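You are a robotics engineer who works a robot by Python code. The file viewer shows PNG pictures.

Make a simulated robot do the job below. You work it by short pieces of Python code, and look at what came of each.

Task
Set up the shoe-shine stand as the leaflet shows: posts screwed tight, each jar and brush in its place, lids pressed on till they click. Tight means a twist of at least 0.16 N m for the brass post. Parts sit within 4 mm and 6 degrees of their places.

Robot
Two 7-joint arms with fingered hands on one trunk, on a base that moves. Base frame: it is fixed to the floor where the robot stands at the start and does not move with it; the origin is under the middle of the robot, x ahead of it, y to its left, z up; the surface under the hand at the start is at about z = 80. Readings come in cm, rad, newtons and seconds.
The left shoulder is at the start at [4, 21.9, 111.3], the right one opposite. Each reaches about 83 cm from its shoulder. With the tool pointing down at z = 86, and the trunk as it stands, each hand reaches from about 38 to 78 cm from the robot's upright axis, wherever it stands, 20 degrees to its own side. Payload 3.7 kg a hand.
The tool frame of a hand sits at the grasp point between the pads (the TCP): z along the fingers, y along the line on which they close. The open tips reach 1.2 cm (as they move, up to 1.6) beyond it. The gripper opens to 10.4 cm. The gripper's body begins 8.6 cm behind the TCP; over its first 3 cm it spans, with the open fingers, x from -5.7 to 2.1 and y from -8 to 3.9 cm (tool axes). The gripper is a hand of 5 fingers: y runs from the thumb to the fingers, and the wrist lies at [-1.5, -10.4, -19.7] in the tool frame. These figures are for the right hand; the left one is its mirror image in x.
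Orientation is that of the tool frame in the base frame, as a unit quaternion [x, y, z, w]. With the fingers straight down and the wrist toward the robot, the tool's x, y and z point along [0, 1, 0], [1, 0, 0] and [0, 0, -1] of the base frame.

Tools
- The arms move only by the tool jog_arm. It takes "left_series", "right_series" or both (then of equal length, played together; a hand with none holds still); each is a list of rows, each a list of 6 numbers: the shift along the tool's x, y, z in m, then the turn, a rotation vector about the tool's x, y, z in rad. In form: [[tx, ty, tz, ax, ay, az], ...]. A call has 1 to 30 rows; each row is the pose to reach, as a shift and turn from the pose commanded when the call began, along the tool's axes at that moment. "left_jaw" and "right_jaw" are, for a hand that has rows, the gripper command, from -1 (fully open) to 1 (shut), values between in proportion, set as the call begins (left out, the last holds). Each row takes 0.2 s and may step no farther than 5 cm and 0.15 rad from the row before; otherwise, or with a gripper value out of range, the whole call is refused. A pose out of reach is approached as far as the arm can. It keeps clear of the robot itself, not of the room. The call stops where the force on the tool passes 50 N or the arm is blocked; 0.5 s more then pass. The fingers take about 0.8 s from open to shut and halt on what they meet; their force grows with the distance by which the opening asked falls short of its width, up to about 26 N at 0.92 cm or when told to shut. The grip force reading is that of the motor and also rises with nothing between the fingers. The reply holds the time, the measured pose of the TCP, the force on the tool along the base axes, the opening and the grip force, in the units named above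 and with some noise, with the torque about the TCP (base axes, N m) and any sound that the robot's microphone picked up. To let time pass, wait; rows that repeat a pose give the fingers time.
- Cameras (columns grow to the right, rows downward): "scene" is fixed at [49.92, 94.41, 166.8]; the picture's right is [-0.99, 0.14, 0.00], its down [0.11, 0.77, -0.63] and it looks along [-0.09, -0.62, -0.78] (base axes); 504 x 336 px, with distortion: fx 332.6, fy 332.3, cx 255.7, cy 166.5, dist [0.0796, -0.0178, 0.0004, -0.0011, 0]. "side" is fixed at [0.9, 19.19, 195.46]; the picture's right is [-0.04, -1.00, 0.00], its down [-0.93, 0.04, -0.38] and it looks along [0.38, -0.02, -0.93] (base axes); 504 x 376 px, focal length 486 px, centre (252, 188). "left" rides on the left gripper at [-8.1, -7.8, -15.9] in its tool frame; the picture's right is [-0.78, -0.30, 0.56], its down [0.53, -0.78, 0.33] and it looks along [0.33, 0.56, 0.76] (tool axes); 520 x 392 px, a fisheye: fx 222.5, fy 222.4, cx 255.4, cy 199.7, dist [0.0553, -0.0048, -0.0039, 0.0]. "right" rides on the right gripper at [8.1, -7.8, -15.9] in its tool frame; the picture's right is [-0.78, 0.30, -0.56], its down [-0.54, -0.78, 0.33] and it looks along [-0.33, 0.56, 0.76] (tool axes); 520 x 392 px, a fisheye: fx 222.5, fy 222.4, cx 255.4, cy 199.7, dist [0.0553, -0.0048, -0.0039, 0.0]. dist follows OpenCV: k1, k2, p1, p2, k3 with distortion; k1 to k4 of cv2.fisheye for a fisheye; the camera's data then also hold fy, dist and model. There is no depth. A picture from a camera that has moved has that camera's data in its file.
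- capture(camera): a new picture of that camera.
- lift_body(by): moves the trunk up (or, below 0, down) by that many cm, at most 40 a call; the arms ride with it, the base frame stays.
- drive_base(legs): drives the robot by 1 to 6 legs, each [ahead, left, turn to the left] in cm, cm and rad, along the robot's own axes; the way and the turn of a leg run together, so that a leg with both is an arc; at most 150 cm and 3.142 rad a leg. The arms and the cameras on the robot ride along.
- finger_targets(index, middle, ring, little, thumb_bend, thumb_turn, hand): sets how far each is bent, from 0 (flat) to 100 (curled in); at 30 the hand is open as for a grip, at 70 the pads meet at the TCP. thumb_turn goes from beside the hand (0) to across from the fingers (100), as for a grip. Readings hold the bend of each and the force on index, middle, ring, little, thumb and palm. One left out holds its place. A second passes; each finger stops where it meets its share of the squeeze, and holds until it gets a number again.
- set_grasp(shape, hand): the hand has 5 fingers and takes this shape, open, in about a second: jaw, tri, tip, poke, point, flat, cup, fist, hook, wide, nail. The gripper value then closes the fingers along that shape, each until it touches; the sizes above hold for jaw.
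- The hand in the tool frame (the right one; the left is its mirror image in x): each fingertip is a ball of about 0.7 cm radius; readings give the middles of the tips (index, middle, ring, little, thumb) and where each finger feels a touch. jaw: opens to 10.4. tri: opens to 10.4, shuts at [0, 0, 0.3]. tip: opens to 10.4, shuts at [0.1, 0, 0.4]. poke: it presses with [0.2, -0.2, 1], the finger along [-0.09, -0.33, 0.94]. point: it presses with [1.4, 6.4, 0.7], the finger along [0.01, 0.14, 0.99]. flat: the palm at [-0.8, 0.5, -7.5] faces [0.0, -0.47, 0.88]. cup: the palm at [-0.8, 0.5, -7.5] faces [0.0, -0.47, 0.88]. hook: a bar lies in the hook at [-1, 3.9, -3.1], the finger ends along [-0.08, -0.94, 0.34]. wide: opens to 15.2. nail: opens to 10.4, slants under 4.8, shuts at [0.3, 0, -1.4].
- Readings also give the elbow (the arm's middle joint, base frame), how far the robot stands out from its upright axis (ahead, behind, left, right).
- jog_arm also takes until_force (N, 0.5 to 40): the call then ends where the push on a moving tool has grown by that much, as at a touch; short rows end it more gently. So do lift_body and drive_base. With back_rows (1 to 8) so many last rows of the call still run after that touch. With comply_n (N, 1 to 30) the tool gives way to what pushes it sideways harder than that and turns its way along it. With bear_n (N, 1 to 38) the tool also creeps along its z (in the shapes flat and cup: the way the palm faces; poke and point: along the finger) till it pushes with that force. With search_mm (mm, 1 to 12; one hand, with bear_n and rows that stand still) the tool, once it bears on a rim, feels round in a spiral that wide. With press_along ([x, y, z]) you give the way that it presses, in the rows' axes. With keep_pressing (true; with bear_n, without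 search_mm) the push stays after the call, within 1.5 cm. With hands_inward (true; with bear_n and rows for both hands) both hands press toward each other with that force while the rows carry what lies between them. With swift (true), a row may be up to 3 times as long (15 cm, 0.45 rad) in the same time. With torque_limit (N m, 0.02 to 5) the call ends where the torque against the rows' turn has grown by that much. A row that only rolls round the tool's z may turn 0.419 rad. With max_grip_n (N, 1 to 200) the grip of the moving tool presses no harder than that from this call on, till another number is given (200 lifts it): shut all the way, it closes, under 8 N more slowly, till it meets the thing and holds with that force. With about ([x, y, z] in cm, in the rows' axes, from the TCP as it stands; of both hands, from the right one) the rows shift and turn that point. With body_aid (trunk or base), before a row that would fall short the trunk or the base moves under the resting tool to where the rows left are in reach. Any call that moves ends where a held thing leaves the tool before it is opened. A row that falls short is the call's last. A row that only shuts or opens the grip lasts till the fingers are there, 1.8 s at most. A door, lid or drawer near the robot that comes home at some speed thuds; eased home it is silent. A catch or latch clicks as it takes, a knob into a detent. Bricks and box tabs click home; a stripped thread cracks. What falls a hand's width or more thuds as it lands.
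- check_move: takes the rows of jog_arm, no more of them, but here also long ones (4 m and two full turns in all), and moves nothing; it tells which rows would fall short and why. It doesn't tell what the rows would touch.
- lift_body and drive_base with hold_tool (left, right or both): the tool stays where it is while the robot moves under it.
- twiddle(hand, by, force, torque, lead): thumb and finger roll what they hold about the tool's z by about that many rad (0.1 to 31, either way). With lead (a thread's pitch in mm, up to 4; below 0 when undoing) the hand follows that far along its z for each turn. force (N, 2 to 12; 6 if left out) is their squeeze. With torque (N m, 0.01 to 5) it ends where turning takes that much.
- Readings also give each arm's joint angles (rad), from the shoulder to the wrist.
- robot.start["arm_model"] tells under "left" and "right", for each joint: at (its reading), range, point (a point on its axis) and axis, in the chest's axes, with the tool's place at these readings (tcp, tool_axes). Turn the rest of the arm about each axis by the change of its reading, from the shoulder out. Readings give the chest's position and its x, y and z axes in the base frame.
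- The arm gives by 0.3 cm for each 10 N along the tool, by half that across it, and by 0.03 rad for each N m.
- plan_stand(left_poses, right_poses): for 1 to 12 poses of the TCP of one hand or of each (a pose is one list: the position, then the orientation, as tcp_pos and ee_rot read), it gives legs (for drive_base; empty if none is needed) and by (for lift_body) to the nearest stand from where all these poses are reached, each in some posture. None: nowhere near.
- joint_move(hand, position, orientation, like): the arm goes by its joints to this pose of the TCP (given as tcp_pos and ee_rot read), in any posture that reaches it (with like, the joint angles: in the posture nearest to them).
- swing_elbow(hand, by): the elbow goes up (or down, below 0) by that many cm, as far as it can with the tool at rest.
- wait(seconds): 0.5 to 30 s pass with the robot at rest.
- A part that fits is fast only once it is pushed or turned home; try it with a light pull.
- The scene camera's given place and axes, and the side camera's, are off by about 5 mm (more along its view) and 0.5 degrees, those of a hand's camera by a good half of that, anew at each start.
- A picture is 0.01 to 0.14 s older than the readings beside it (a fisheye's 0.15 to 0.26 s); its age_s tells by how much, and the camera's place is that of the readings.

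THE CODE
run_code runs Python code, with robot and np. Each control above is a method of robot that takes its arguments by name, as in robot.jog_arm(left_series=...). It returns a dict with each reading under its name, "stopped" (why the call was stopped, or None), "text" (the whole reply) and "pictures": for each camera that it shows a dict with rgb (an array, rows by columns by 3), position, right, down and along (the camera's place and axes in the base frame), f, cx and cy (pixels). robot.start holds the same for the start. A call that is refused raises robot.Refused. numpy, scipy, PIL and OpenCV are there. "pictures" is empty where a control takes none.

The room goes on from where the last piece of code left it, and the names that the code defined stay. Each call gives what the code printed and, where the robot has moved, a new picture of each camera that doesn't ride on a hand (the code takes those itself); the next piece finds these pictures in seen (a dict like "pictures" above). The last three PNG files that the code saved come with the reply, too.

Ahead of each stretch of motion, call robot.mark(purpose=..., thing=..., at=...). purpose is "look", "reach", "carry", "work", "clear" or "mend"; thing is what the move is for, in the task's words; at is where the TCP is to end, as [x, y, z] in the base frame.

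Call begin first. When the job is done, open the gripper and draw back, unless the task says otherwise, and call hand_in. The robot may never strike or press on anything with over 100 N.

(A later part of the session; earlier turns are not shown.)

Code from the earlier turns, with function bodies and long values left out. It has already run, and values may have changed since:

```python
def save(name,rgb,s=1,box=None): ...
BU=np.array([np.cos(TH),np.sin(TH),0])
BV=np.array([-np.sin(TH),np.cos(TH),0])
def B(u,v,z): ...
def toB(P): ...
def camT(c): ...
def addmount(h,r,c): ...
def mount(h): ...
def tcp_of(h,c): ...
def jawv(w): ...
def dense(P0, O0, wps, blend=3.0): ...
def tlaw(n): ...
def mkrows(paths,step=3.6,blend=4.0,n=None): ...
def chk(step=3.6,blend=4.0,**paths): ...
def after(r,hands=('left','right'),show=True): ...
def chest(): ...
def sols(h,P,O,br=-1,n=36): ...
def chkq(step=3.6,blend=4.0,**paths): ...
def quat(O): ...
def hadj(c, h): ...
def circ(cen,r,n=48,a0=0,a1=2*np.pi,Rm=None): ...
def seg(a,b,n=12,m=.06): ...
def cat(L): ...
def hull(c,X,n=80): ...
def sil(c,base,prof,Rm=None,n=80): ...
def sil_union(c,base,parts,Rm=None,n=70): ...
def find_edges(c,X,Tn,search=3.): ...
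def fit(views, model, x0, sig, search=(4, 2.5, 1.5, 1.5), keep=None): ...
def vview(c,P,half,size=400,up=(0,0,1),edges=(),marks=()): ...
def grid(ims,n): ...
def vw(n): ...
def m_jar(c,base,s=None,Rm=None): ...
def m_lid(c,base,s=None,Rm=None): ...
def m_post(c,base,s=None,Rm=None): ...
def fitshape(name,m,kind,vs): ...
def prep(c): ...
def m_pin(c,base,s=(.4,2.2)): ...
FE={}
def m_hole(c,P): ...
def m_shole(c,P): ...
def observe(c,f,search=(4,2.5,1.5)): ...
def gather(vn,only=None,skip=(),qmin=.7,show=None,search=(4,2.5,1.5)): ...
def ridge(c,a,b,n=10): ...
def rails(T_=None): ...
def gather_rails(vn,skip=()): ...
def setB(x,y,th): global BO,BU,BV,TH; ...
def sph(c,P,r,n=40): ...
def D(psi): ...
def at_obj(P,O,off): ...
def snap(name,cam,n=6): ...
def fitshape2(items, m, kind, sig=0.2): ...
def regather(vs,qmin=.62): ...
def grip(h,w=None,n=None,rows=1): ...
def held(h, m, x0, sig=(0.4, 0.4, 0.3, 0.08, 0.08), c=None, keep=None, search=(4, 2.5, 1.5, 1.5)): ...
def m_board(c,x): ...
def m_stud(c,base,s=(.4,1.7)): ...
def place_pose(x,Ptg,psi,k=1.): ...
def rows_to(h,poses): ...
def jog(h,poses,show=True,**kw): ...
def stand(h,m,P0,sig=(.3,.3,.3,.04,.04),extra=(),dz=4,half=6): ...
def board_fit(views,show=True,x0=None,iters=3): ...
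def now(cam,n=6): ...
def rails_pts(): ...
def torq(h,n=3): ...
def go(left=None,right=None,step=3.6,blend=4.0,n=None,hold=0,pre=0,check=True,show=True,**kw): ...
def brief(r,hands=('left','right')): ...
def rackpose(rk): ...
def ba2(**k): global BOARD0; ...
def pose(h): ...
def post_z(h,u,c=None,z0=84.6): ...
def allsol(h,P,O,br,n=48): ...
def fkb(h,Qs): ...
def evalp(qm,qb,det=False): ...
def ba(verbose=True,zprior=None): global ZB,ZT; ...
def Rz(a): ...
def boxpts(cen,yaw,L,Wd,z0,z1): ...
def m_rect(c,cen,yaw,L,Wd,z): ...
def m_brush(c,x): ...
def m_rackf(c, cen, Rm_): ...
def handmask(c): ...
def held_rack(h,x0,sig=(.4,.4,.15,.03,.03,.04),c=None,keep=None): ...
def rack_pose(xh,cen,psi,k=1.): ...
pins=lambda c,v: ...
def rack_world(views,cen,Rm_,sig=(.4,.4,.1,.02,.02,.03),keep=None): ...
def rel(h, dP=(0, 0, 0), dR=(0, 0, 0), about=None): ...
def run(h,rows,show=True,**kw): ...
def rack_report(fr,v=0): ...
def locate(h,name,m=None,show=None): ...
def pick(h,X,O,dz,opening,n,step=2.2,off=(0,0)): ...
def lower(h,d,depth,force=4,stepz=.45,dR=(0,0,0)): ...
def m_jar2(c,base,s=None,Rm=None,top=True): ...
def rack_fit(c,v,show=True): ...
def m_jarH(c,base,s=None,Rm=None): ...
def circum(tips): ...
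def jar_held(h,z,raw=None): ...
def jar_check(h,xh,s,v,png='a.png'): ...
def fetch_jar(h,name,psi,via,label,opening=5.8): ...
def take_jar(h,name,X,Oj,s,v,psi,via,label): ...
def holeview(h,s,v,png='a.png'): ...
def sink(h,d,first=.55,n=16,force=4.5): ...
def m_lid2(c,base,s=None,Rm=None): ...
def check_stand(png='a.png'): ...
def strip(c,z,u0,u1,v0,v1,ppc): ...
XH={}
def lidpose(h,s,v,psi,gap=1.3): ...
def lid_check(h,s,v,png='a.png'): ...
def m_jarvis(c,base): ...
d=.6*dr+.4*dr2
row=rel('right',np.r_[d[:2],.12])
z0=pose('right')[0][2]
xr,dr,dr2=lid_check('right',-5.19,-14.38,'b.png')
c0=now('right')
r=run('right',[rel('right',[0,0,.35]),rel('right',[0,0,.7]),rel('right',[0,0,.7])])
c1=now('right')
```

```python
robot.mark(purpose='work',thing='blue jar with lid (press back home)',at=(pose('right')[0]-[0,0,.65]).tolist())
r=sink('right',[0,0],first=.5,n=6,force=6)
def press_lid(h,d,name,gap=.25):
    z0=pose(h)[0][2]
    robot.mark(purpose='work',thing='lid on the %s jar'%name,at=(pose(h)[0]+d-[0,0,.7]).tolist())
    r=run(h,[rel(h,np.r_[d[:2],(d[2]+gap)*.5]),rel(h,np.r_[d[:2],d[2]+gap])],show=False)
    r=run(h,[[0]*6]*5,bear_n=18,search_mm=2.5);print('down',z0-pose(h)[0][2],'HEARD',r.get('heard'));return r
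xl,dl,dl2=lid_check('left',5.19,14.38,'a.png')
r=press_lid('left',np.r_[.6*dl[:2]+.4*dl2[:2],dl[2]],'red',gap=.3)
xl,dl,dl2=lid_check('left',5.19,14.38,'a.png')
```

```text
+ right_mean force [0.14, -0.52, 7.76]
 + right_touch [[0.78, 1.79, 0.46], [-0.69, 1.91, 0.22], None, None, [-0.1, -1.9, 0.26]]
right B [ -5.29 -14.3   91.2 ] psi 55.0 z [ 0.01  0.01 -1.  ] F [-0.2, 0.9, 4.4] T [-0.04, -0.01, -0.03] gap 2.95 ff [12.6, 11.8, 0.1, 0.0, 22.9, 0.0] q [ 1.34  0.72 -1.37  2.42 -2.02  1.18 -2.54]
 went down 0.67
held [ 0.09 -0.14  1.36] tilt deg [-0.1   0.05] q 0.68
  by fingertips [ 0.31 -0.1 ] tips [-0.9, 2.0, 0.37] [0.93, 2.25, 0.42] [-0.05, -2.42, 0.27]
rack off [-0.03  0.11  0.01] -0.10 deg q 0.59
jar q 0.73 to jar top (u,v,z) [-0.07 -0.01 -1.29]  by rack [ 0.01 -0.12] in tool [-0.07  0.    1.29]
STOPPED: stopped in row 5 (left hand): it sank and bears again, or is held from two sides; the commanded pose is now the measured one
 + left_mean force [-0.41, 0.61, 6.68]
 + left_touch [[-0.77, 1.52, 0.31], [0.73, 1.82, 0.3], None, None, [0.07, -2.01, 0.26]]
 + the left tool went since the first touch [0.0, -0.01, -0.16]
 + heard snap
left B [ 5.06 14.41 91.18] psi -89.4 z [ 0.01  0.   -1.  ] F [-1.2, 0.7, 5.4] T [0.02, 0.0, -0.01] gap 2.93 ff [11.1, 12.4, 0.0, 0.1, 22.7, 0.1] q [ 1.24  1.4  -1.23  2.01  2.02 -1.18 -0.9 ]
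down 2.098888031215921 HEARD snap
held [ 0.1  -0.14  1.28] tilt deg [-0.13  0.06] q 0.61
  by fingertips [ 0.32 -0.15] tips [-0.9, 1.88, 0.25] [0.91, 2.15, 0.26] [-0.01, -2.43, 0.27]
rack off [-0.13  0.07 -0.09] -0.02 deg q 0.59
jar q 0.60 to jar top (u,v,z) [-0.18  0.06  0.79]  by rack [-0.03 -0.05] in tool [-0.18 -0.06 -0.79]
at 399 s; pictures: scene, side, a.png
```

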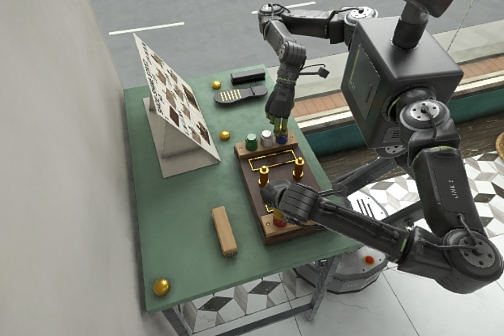

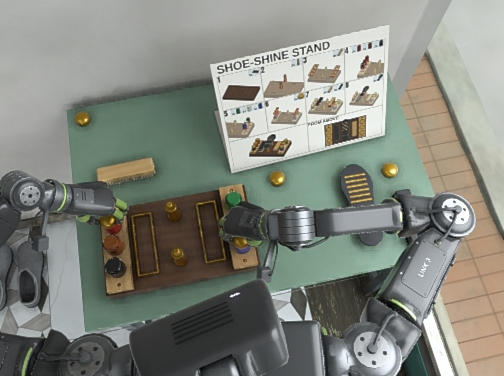

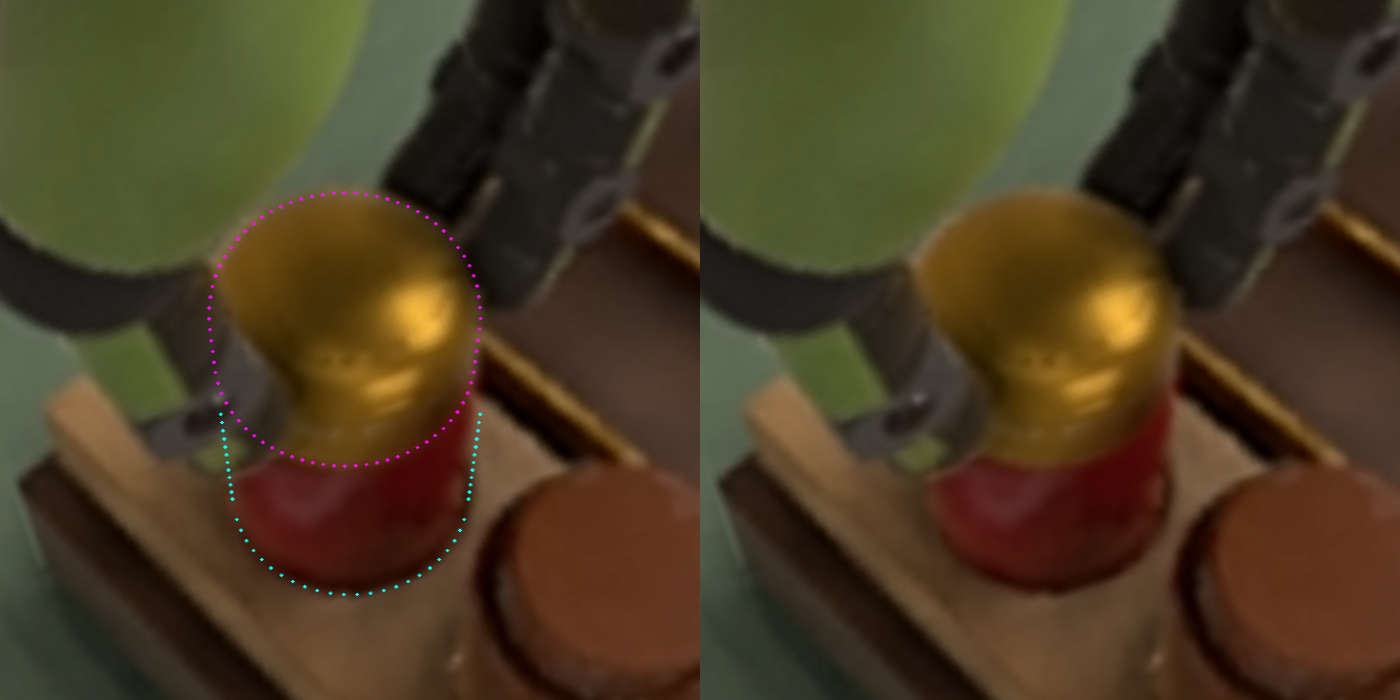

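```python
X5,q=locate('right','lid5');print(toB(X5))
X1,q=locate('left','lid1');print(toB(X1))
robot.mark(purpose='clear',thing='lids on the red and blue jars',at=pose('right')[0].tolist())
r=robot.jog_arm(left_series=[[0]*6],right_series=[[0]*6],left_jaw=jawv(5.4),right_jaw=jawv(5.4));after(r)
X5=(X5+FE['lid5']['P'])/2
g5=np.r_[X5[:2],81.55]-D(0)@[-.1,-.05,0]
pl=toB(pose('left')[0]);pr=toB(pose('right')[0])
Lp=[(B(pl[0],pl[1],96.5),D(-90)),(B(33,20,94),D(-20)),(B(38.6,21,87),D(-15))]
Rp=[(B(pr[0],pr[1],96.5),D(55)),(np.r_[g5[:2],96.5],D(0)),(np.r_[g5[:2],86],D(0)),(g5,D(0))]
print(chkq(left=Lp,right=Rp,blend=3))
robot.mark(purpose='reach',thing='lids',at=g5.tolist())
r=go(left=Lp,right=Rp,hold=1,blend=3)
X1,q=locate('left','lid1',show='a.png');print(toB(X1))
X5c,q=locate('right','lid5',show='b.png')
```

```text
lid5 off [-0.14  0.13  0.  ] q 0.86 in tool [-6.44 -5.45 10.62]
[ -2.87 -22.29  80.45]
lid1 off [-0.96 -0.1   0.  ] q 0.90 in tool [33.15 -6.22 10.97]
[38.15 21.01 80.45]
 + left_mean force [-0.78, -0.09, 0.6]
 + right_mean force [-0.09, -0.13, 0.69]
left B [ 5.09 14.41 91.2 ] psi -89.5 z [ 0.01  0.   -1.  ] F [0.8, 0.1, -0.7] T [0.0, -0.01, 0.0] gap 5.42 ff [0.0, 0.0, 0.1, 0.0, 0.1, 0.0] q [ 1.24  1.4  -1.22  2.01  2.02 -1.18 -0.9 ]
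right B [ -5.17 -14.33  91.06] psi 55.0 z [ 0.01  0.01 -1.  ] F [0.7, -1.4, -0.9] T [0.0, -0.01, 0.02] gap 5.37 ff [0.0, 0.0, 0.0, 0.0, 0.0, 0.1] q [ 1.33  0.72 -1.37  2.42 -2.02  1.18 -2.54]
right hand would fall short: row 12 (row 12: joint 4 at its end (1 is at the shoulder); short by 0.9 cm and 0.0 rad; another posture of the arm reaches the last pose; with body_aid the robot looks for a place from which the rows are in reach)
NOT MOVED: right hand would fall short: row 12 (row 12: joint 4 at its end (1 is at the shoulder); short by 0.9 cm and 0.0 rad; another posture of the arm reaches the last pose; with body_aid the robot looks for a place from which the rows are in reach)
left fingertips at the last pose, as now bent (base frame): [[72.3, 60.4, 86.5], [72.4, 62.1, 86.5], [68.5, 64.2, 92.5], [68.5, 65.3, 93.1], [65.5, 62.0, 86.6]]
right fingertips at the last pose, as now bent (base frame): [[37.9, 13.9, 81.1], [38.2, 12.2, 81.1], [34.4, 9.9, 87.1], [34.5, 8.7, 87.7], [31.2, 12.0, 81.2]]
Traceback (most recent call last):
  File "code104", line 13, in <module>
    r=go(left=Lp,right=Rp,hold=1,blend=3)
  File "code39", line 7, in go
    if not t.startswith('every row is in reach'): print('NOT MOVED:',t);raise RuntimeError('reach')
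                                                                        ^^^^^^^^^^^^^^^^^^^^^^^^^^^
RuntimeError: reach
at 402 s; pictures: scene, side
```

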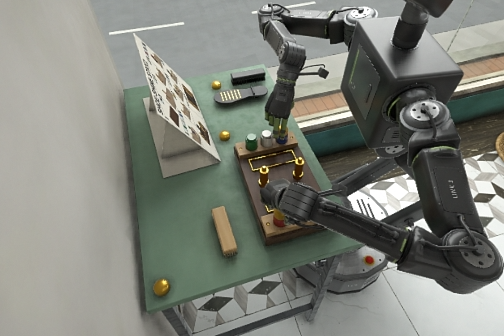

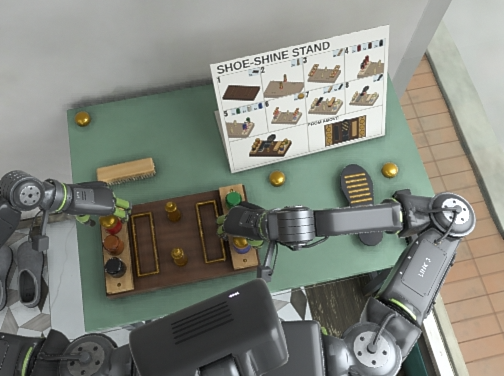

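```python
g5=np.r_[X5[:2],81.55]-D(20)@[-.1,-.05,0]
Rp=[(B(pr[0],pr[1],96.3),D(55)),(np.r_[g5[:2],95.5],D(28)),(np.r_[g5[:2],86],D(20)),(g5,D(20))]
print(chkq(left=Lp,right=Rp,blend=2.5))
robot.mark(purpose='reach',thing='lids',at=g5.tolist())
r=go(left=Lp,right=Rp,hold=1,blend=2.5)
X1,q=locate('left','lid1',show='a.png');print(toB(X1))
X5c,q=locate('right','lid5',show='b.png')
```

```text
every row is in reach
 + left_touch [None, [1.1, 6.26, -3.64], None, None, None]
left B [38.76 20.9  86.93] psi -15.2 z [ 0.01  0.   -1.  ] F [-3.8, -1.9, 0.9] T [0.04, -0.22, -0.06] gap 5.34 ff [0.0, 4.1, 0.0, 0.0, 0.0, 0.1] q [ 1.37  0.7  -1.27  0.75  1.4  -0.92 -0.11]
right B [ -2.66 -22.26  81.71] psi 20.0 z [ 0.  0. -1.] F [0.3, -0.4, -0.1] T [-0.01, 0.04, 0.01] gap 5.37 ff [0.1, 0.0, 0.0, 0.1, 0.0, 0.0] q [ 1.09  0.89 -1.52  2.43 -2.58  1.27 -2.03]
lid1 off [-0.18 -0.08  0.  ] q 0.82 in tool [0.02 0.19 6.55]
[38.93 20.91 80.45]
lid5 off [-0.03  0.16  0.  ] q 0.96 in tool [-0.06 -0.24  1.2 ]
at 406 s; pictures: scene, side, a.png, b.png
```

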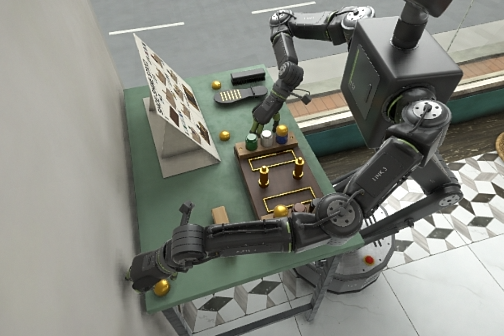

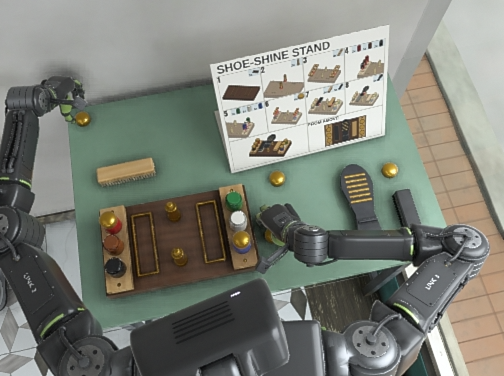

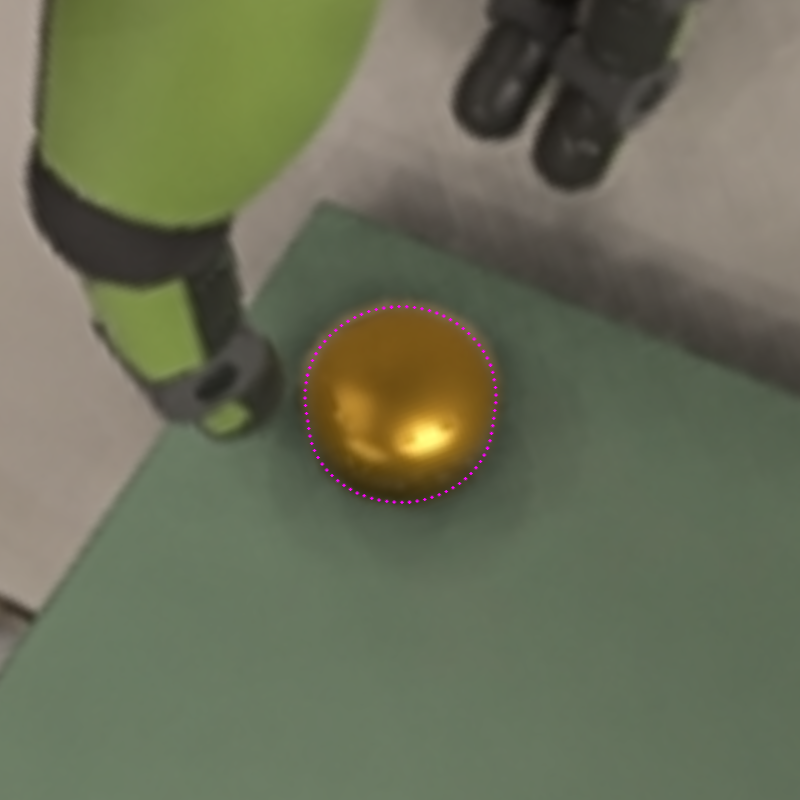

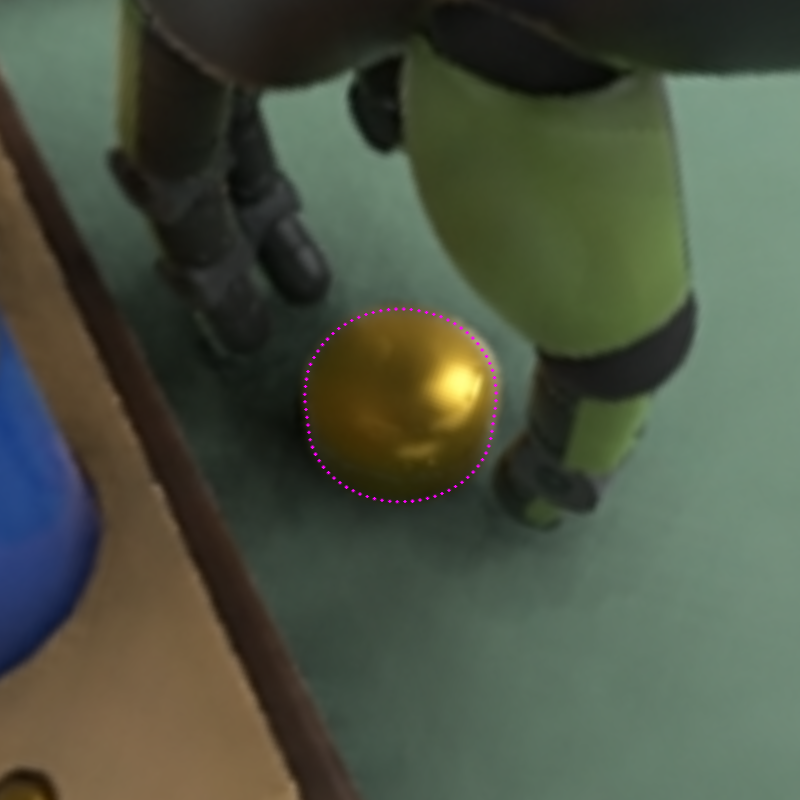

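```python
O1=D(-20)
g1=np.r_[X1[:2],81.6]-O1@[.1,.6,0]
print(toB(g1))
robot.mark(purpose='reach',thing='lids',at=g1.tolist())
r=go(left=[(np.r_[g1[:2],86.6]-.1*BU,O1),(g1,O1)],step=2.2,blend=.5)
print(r.get('left_touch'))
r=robot.jog_arm(left_series=[[0]*6],right_series=[[0]*6],left_jaw=1,right_jaw=1,max_grip_n=24);after(r)
for h,f in(('left','a.png'),('right','b.png')):
    print(h,r[h+'_fingertips'],r[h+'_grip_force'],circum(r[h+'_fingertips']))
    P,O=pose(h);x,cc,E,fr=held(h,m_lid2,[0,-.1,P[2]-80.28,0,0],sig=(.3,.3,.08,.01,.01));XH[h]=x*[1,1,1,0,0]
    save(f,np.clip(vview(cc,fr[0]+[0,0,1],5,600,edges=[E])*1.3,0,255))
```

```text
[38.33 21.02 81.6 ]
left B [38.26 21.13 81.71] psi -19.8 z [-0.  0. -1.] F [0.1, 0.6, 0.3] T [-0.02, -0.03, -0.02] gap 5.43 ff [0.1, 0.1, 0.0, 0.1, 0.0, 0.0] q [ 1.27  0.65 -1.21  0.64  1.47 -0.87 -0.31]
None
 + left_mean force [0.0, 0.02, 0.1]
 + left_touch [[-0.63, 1.51, 0.41], [0.72, 1.64, 0.42], None, None, [0.05, -2.05, 0.29]]
 + right_mean force [0.07, -0.1, 0.44]
 + right_touch [[0.75, 1.79, 0.43], [-0.74, 1.84, 0.29], None, None, [-0.01, -2.04, 0.29]]
left B [38.28 21.09 81.72] psi -19.8 z [-0.  0. -1.] F [0.9, 0.3, 0.6] T [0.03, 0.01, -0.01] gap 3.2 ff [1.2, 2.3, 0.1, 0.0, 3.7, 0.0] q [ 1.27  0.65 -1.21  0.64  1.47 -0.87 -0.31]
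right B [ -2.57 -22.14  81.65] psi 20.1 z [-0. -0. -1.] F [0.3, 0.1, 0.8] T [-0.01, 0.01, 0.0] gap 3.14 ff [8.2, 7.6, 0.1, 0.0, 15.8, 0.1] q [ 1.09  0.88 -1.52  2.43 -2.58  1.27 -2.03]
left [[-0.85, 2.18, 0.42], [0.83, 2.23, 0.42], [2.55, -0.73, -5.64], [3.61, -0.82, -6.21], [-0.04, -2.7, 0.25]] 20.5 [ 0.06 -0.22]
held [-0.04 -0.15  1.38] tilt deg [-0.09  0.15] q 0.72
right [[0.88, 2.12, 0.37], [-0.89, 2.23, 0.32], [-2.52, -0.65, -5.69], [-3.59, -0.79, -6.32], [0.01, -2.5, 0.24]] 24.0 [-0.15 -0.12]
held [-0.13 -0.17  1.3 ] tilt deg [-0.11 -0.05] q 0.75
at 409 s; pictures: scene, side, a.png, b.png
```

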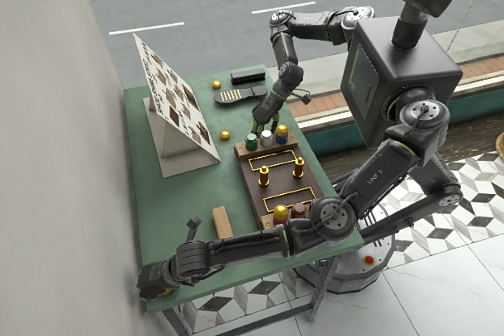

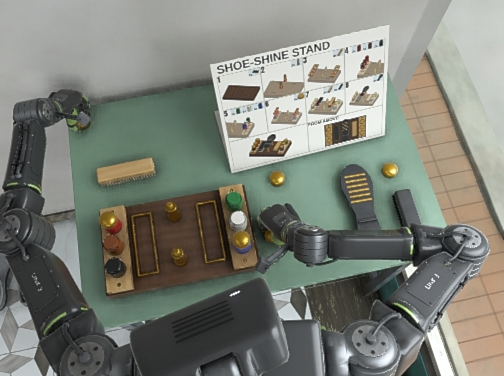

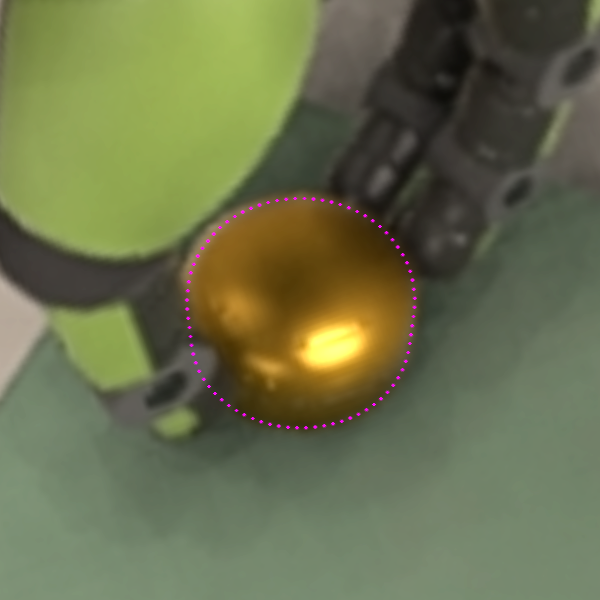

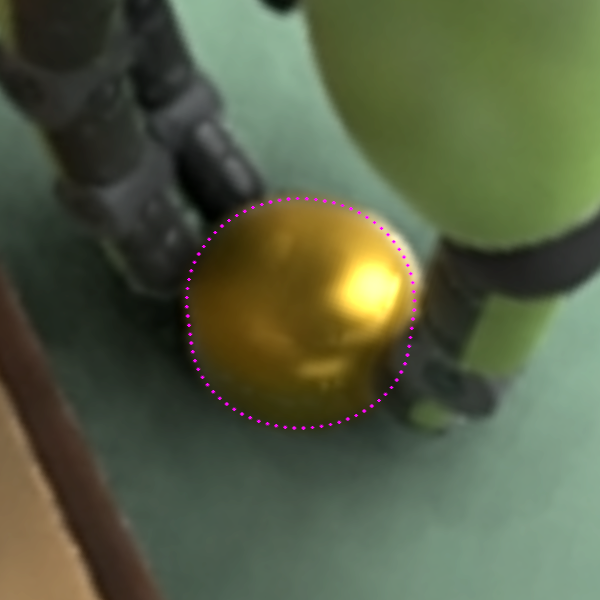

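```python
XH['left']=np.array([.08,-.15,1.38,0,0]);XH['right']=np.array([-.12,-.1,1.3,0,0])
PL,OL=lidpose('left',0,14.38,-90,1.0);PR,OR=lidpose('right',0,-14.38,58,1.0)
pl=toB(pose('left')[0]);pr=toB(pose('right')[0])
Lp=[(B(pl[0]-1.2,pl[1],89),D(-20)),(B(14,17,97),D(-70)),(PL+[0,0,4.3],OL),(PL,OL)]
Rp=[(B(pr[0],pr[1],88),D(20)),(B(pr[0]+.5,pr[1],96),D(32)),(PR+[0,0,3.6],OR),(PR,OR)]
print(chkq(left=Lp,right=Rp,blend=2.5))
robot.mark(purpose='carry',thing='lids',at=PR.tolist())
r=go(left=Lp,right=Rp,hold=2,blend=2.5)
xl,dl,dl2=lid_check('left',0,14.38,'a.png')
xr,dr,dr2=lid_check('right',0,-14.38,'b.png')
```

```text
every row is in reach
 + left_mean force [-0.07, -0.09, -0.28]
 + left_touch [[-0.64, 1.73, 0.32], [0.72, 1.83, 0.42], None, None, [-0.07, -1.91, 0.28]]
 + right_mean force [0.18, 0.42, -0.16]
 + right_touch [[0.71, 1.78, 0.42], [-0.8, 1.77, 0.44], None, None, [-0.22, -1.85, 0.29]]
left B [ 0.01 14.43 93.01] psi -90.0 z [-0. -0. -1.] F [-0.9, -0.2, 0.0] T [0.01, -0.02, 0.0] gap 2.88 ff [11.4, 12.0, 0.0, 0.1, 22.7, 0.1] q [ 1.15  1.53 -1.1   2.18  2.06 -1.16 -0.86]
right B [ -0.35 -14.31  92.81] psi 58.0 z [-0.  0. -1.] F [1.0, -0.8, -0.5] T [0.0, 0.02, -0.01] gap 2.79 ff [11.7, 12.1, 0.0, 0.0, 23.3, 0.0] q [ 1.38  0.68 -1.33  2.22 -1.84  1.15 -2.77]
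held [-0.02 -0.18  1.17] tilt deg [-0.08  0.13] q 0.41
  by fingertips [ 0.09 -0.1 ] tips [-0.73, 2.2, 0.42] [0.83, 2.23, 0.42] [0.0, -2.46, 0.34]
rack off [-0.15  0.13  0.01] -0.11 deg q 0.54
jar q 0.65 to jar top (u,v,z) [-0.12  0.1  -1.16]  by rack [-0.04 -0.02] in tool [-0.11 -0.1   1.16]
held [-0.2  -0.15  1.05] tilt deg [-0.05 -0.04] q 0.70
  by fingertips [-0.12 -0.04] tips [0.8, 2.12, 0.42] [-0.95, 2.16, 0.38] [-0.15, -2.32, 0.33]
rack off [-0.07  0.01  0.  ] 0.18 deg q 0.41
jar q 0.69 to jar top (u,v,z) [ 0.22 -0.01 -1.17]  by rack [0.25 0.14] in tool [-0.19  0.11  1.17]
at 414 s; pictures: scene, side, a.png, b.png
```

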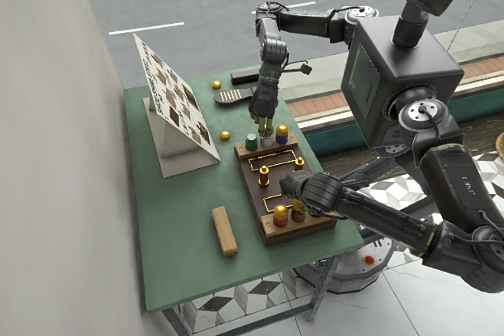

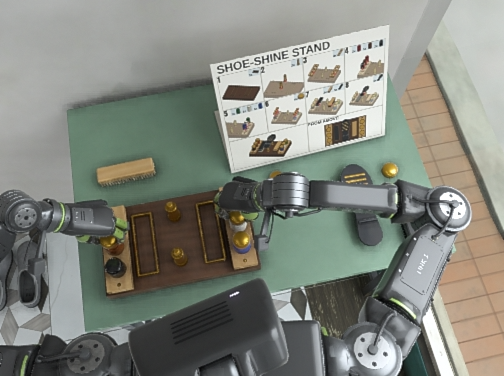

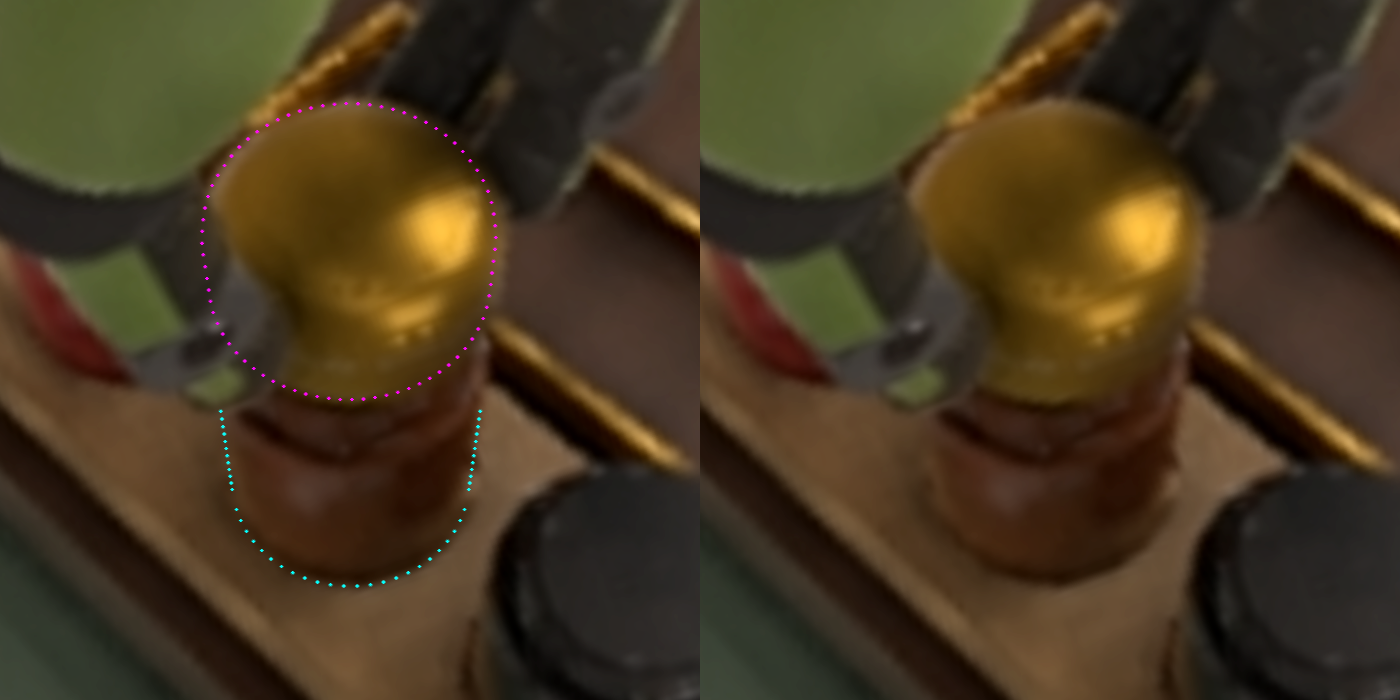

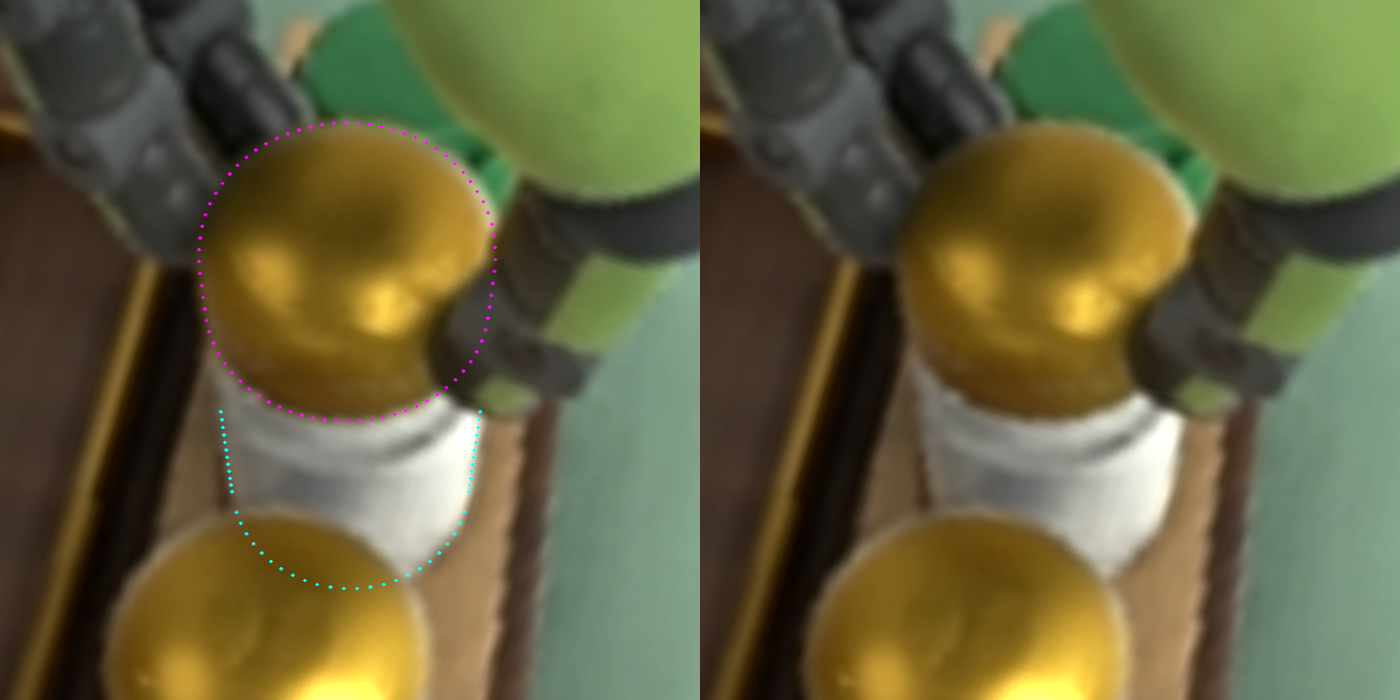

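```python
r=press_lid('left',.04*BU+.05*BV+[0,0,-1.05],'brown',gap=.25)
xl,dl,dl2=lid_check('left',0,14.38,'a.png')
r=press_lid('right',.18*BU+.05*BV+[0,0,-1.0],'white',gap=.25)
xr,dr,dr2=lid_check('right',0,-14.38,'b.png')
```

```text
STOPPED: stopped in row 5 (left hand): it sank and bears again, or is held from two sides; the commanded pose is now the measured one
 + left_mean force [-0.52, 0.92, 6.17]
 + left_touch [[-0.73, 1.71, 0.3], [0.73, 1.8, 0.47], None, None, [0.04, -2.04, 0.3]]
 + the left tool went since the first touch [-0.02, 0.03, -0.1]
 + heard snap
left B [ 0.05 14.32 91.29] psi -89.7 z [ 0.  0. -1.] F [-1.9, 0.5, 4.0] T [0.04, 0.01, 0.0] gap 2.93 ff [11.3, 12.7, 0.0, 0.1, 23.5, 0.0] q [ 1.1   1.53 -1.13  2.19  2.02 -1.11 -0.87]
down 1.7802299100675327 HEARD snap
held [ 0.09 -0.18  1.25] tilt deg [-0.1   0.09] q 0.36
  by fingertips [ 0.01 -0.12] tips [-0.95, 2.1, 0.32] [0.81, 2.16, 0.4] [0.0, -2.46, 0.34]
rack off [-0.27  0.01 -0.03] -0.11 deg q 0.53
jar q 0.67 to jar top (u,v,z) [-0.33 -0.04  0.75]  by rack [-0.2  -0.11] in tool [-0.32  0.03 -0.75]
STOPPED: stopped in row 5 (right hand): it sank and bears again, or is held from two sides; the commanded pose is now the measured one
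 + right_mean force [0.7, -0.53, 5.21]
 + right_touch [[0.74, 1.55, 0.45], [-0.8, 1.82, 0.33], None, None, [-0.06, -1.94, 0.29]]
 + the right tool went since the first touch [0.08, 0.05, -0.08]
 + heard snap
right B [ -0.12 -14.28  91.17] psi 57.9 z [ 0.  0. -1.] F [-0.6, 0.1, 2.0] T [-0.03, 0.03, 0.01] gap 2.83 ff [12.7, 11.0, 0.1, 0.0, 23.1, 0.0] q [ 1.34  0.68 -1.35  2.21 -1.9   1.12 -2.77]
down 1.72287850587567 HEARD snap
held [-0.19 -0.22  1.03] tilt deg [-0.01 -0.06] q 0.71
  by fingertips [-0.25 -0.09] tips [0.78, 2.07, 0.38] [-0.99, 2.19, 0.22] [-0.12, -2.4, 0.25]
rack off [ 0.12  0.01 -0.07] 0.21 deg q 0.47
jar q 0.62 to jar top (u,v,z) [-0.04  0.07  0.6 ]  by rack [0.05 0.19] in tool [ 0.07  0.04 -0.6 ]
at 420 s; pictures: scene, side, a.png, b.png
```

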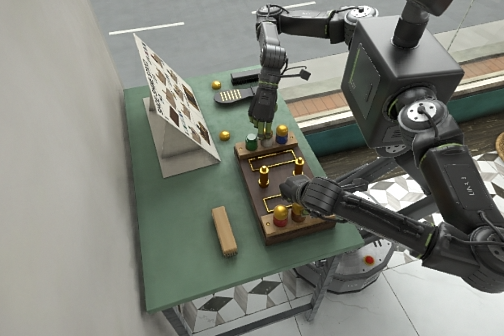

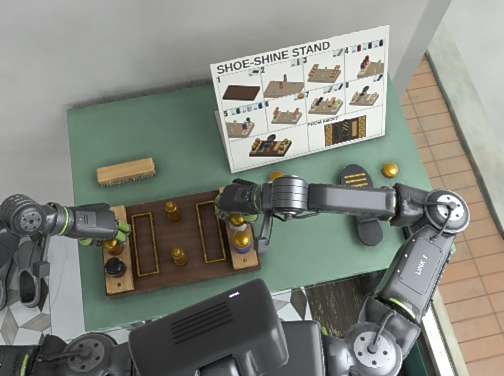

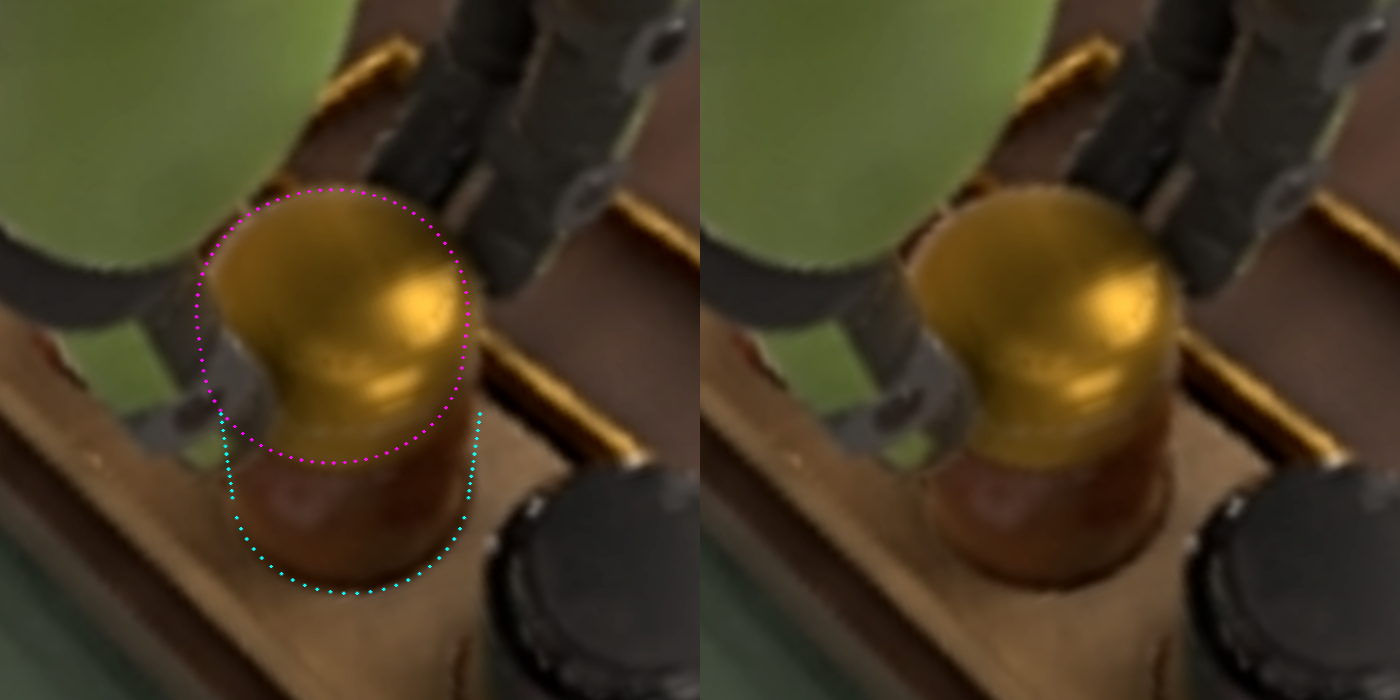

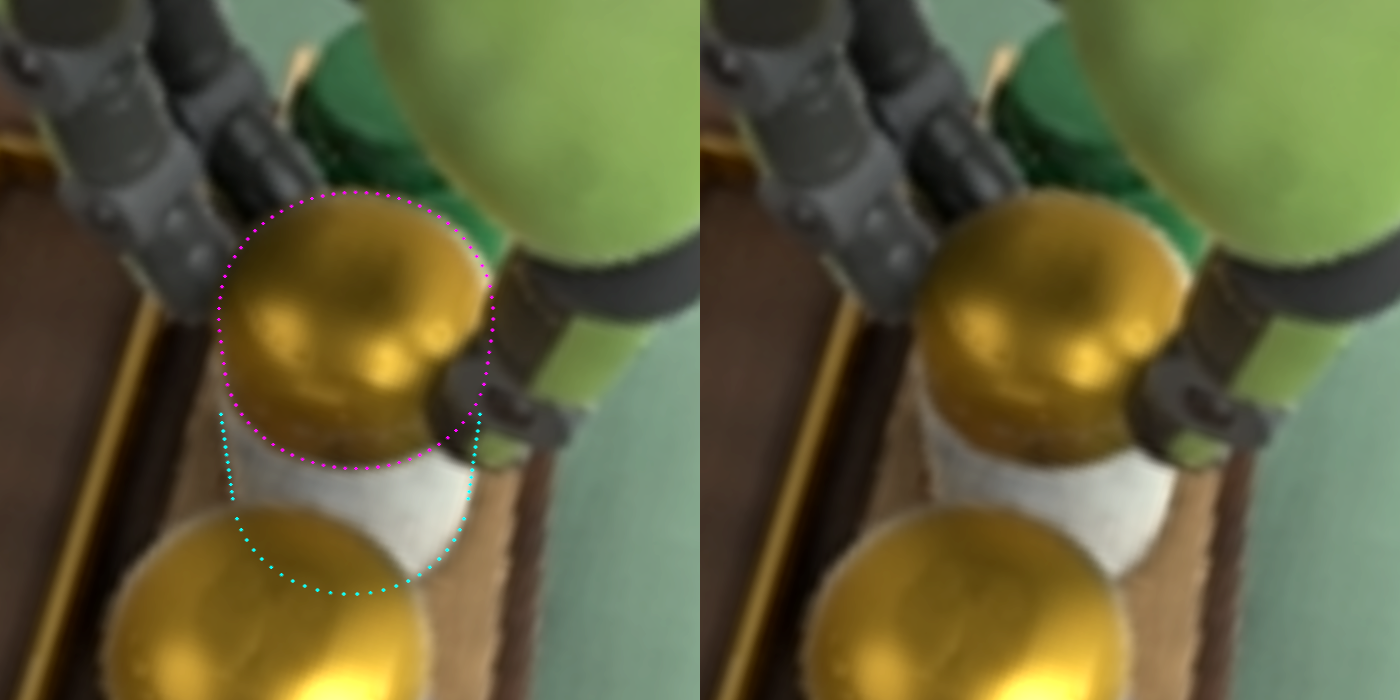

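```python
robot.mark(purpose='clear',thing='lids on the brown and white jars',at=pose('right')[0].tolist())
pl=toB(pose('left')[0]);pr=toB(pose('right')[0])
P3=FE['lid3']['P'];P6=FE['lid6']['P']
Lp=[(B(pl[0],pl[1],98),D(-90)),(B(10.5,-26.6,98),D(-85)),(B(11.3,-26.7,86.5),D(-85))]
Rp=[(B(pr[0],pr[1],97.5),D(58)),(B(6,-42,96),D(5)),(B(8.1,-55.5,92),D(-15)),(B(8.1,-55.5,86.5),D(-15))]
t=chkq(left=Lp,right=Rp,blend=3);print(t)
assert t.startswith('every')
r=robot.jog_arm(left_series=[[0]*6],right_series=[[0]*6],left_jaw=jawv(5.4),right_jaw=jawv(5.4));after(r,show=False)
robot.mark(purpose='reach',thing='lids',at=Rp[-1][0].tolist())
r=go(left=Lp,right=Rp,hold=1,blend=3)
X3,q=locate('left','lid3',show='a.png');print(toB(X3))
X6,q=locate('right','lid6',show='b.png');print(toB(X6))
snap('R20','right');snap('L20','left')
save('c.png',np.hstack([vw('L20')['rgb'],vw('R20')['rgb']]),1.7)
```

```text
every row is in reach
left B [ 11.07 -26.65  86.48] psi -84.9 z [ 0.01  0.   -1.  ] F [0.3, -0.9, -0.3] T [-0.03, 0.0, 0.02] gap 5.42 ff [0.1, 0.0, 0.1, 0.1, 0.0, 0.0] q [ 1.3   0.15 -1.36  1.36  1.38 -1.03 -0.19]
right B [  8.34 -55.63  86.48] psi -15.1 z [ 0.  0. -1.] F [0.0, -0.1, 0.6] T [0.04, -0.02, 0.0] gap 5.48 ff [0.0, 0.0, 0.0, 0.0, 0.1, 0.0] q [ 1.21  1.33 -1.32  1.8  -2.08  0.96 -2.43]
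lid3 off [-0.15  0.17  0.  ] q 0.80 in tool [ 0.35 -0.23  5.96]
[ 11.61 -26.49  80.45]
lid6 off [-0.02  0.22  0.  ] q 0.88 in tool [0.21 0.04 6.12]
[  8.23 -55.33  80.45]
at 426 s; pictures: scene, side, a.png, b.png, c.png
```

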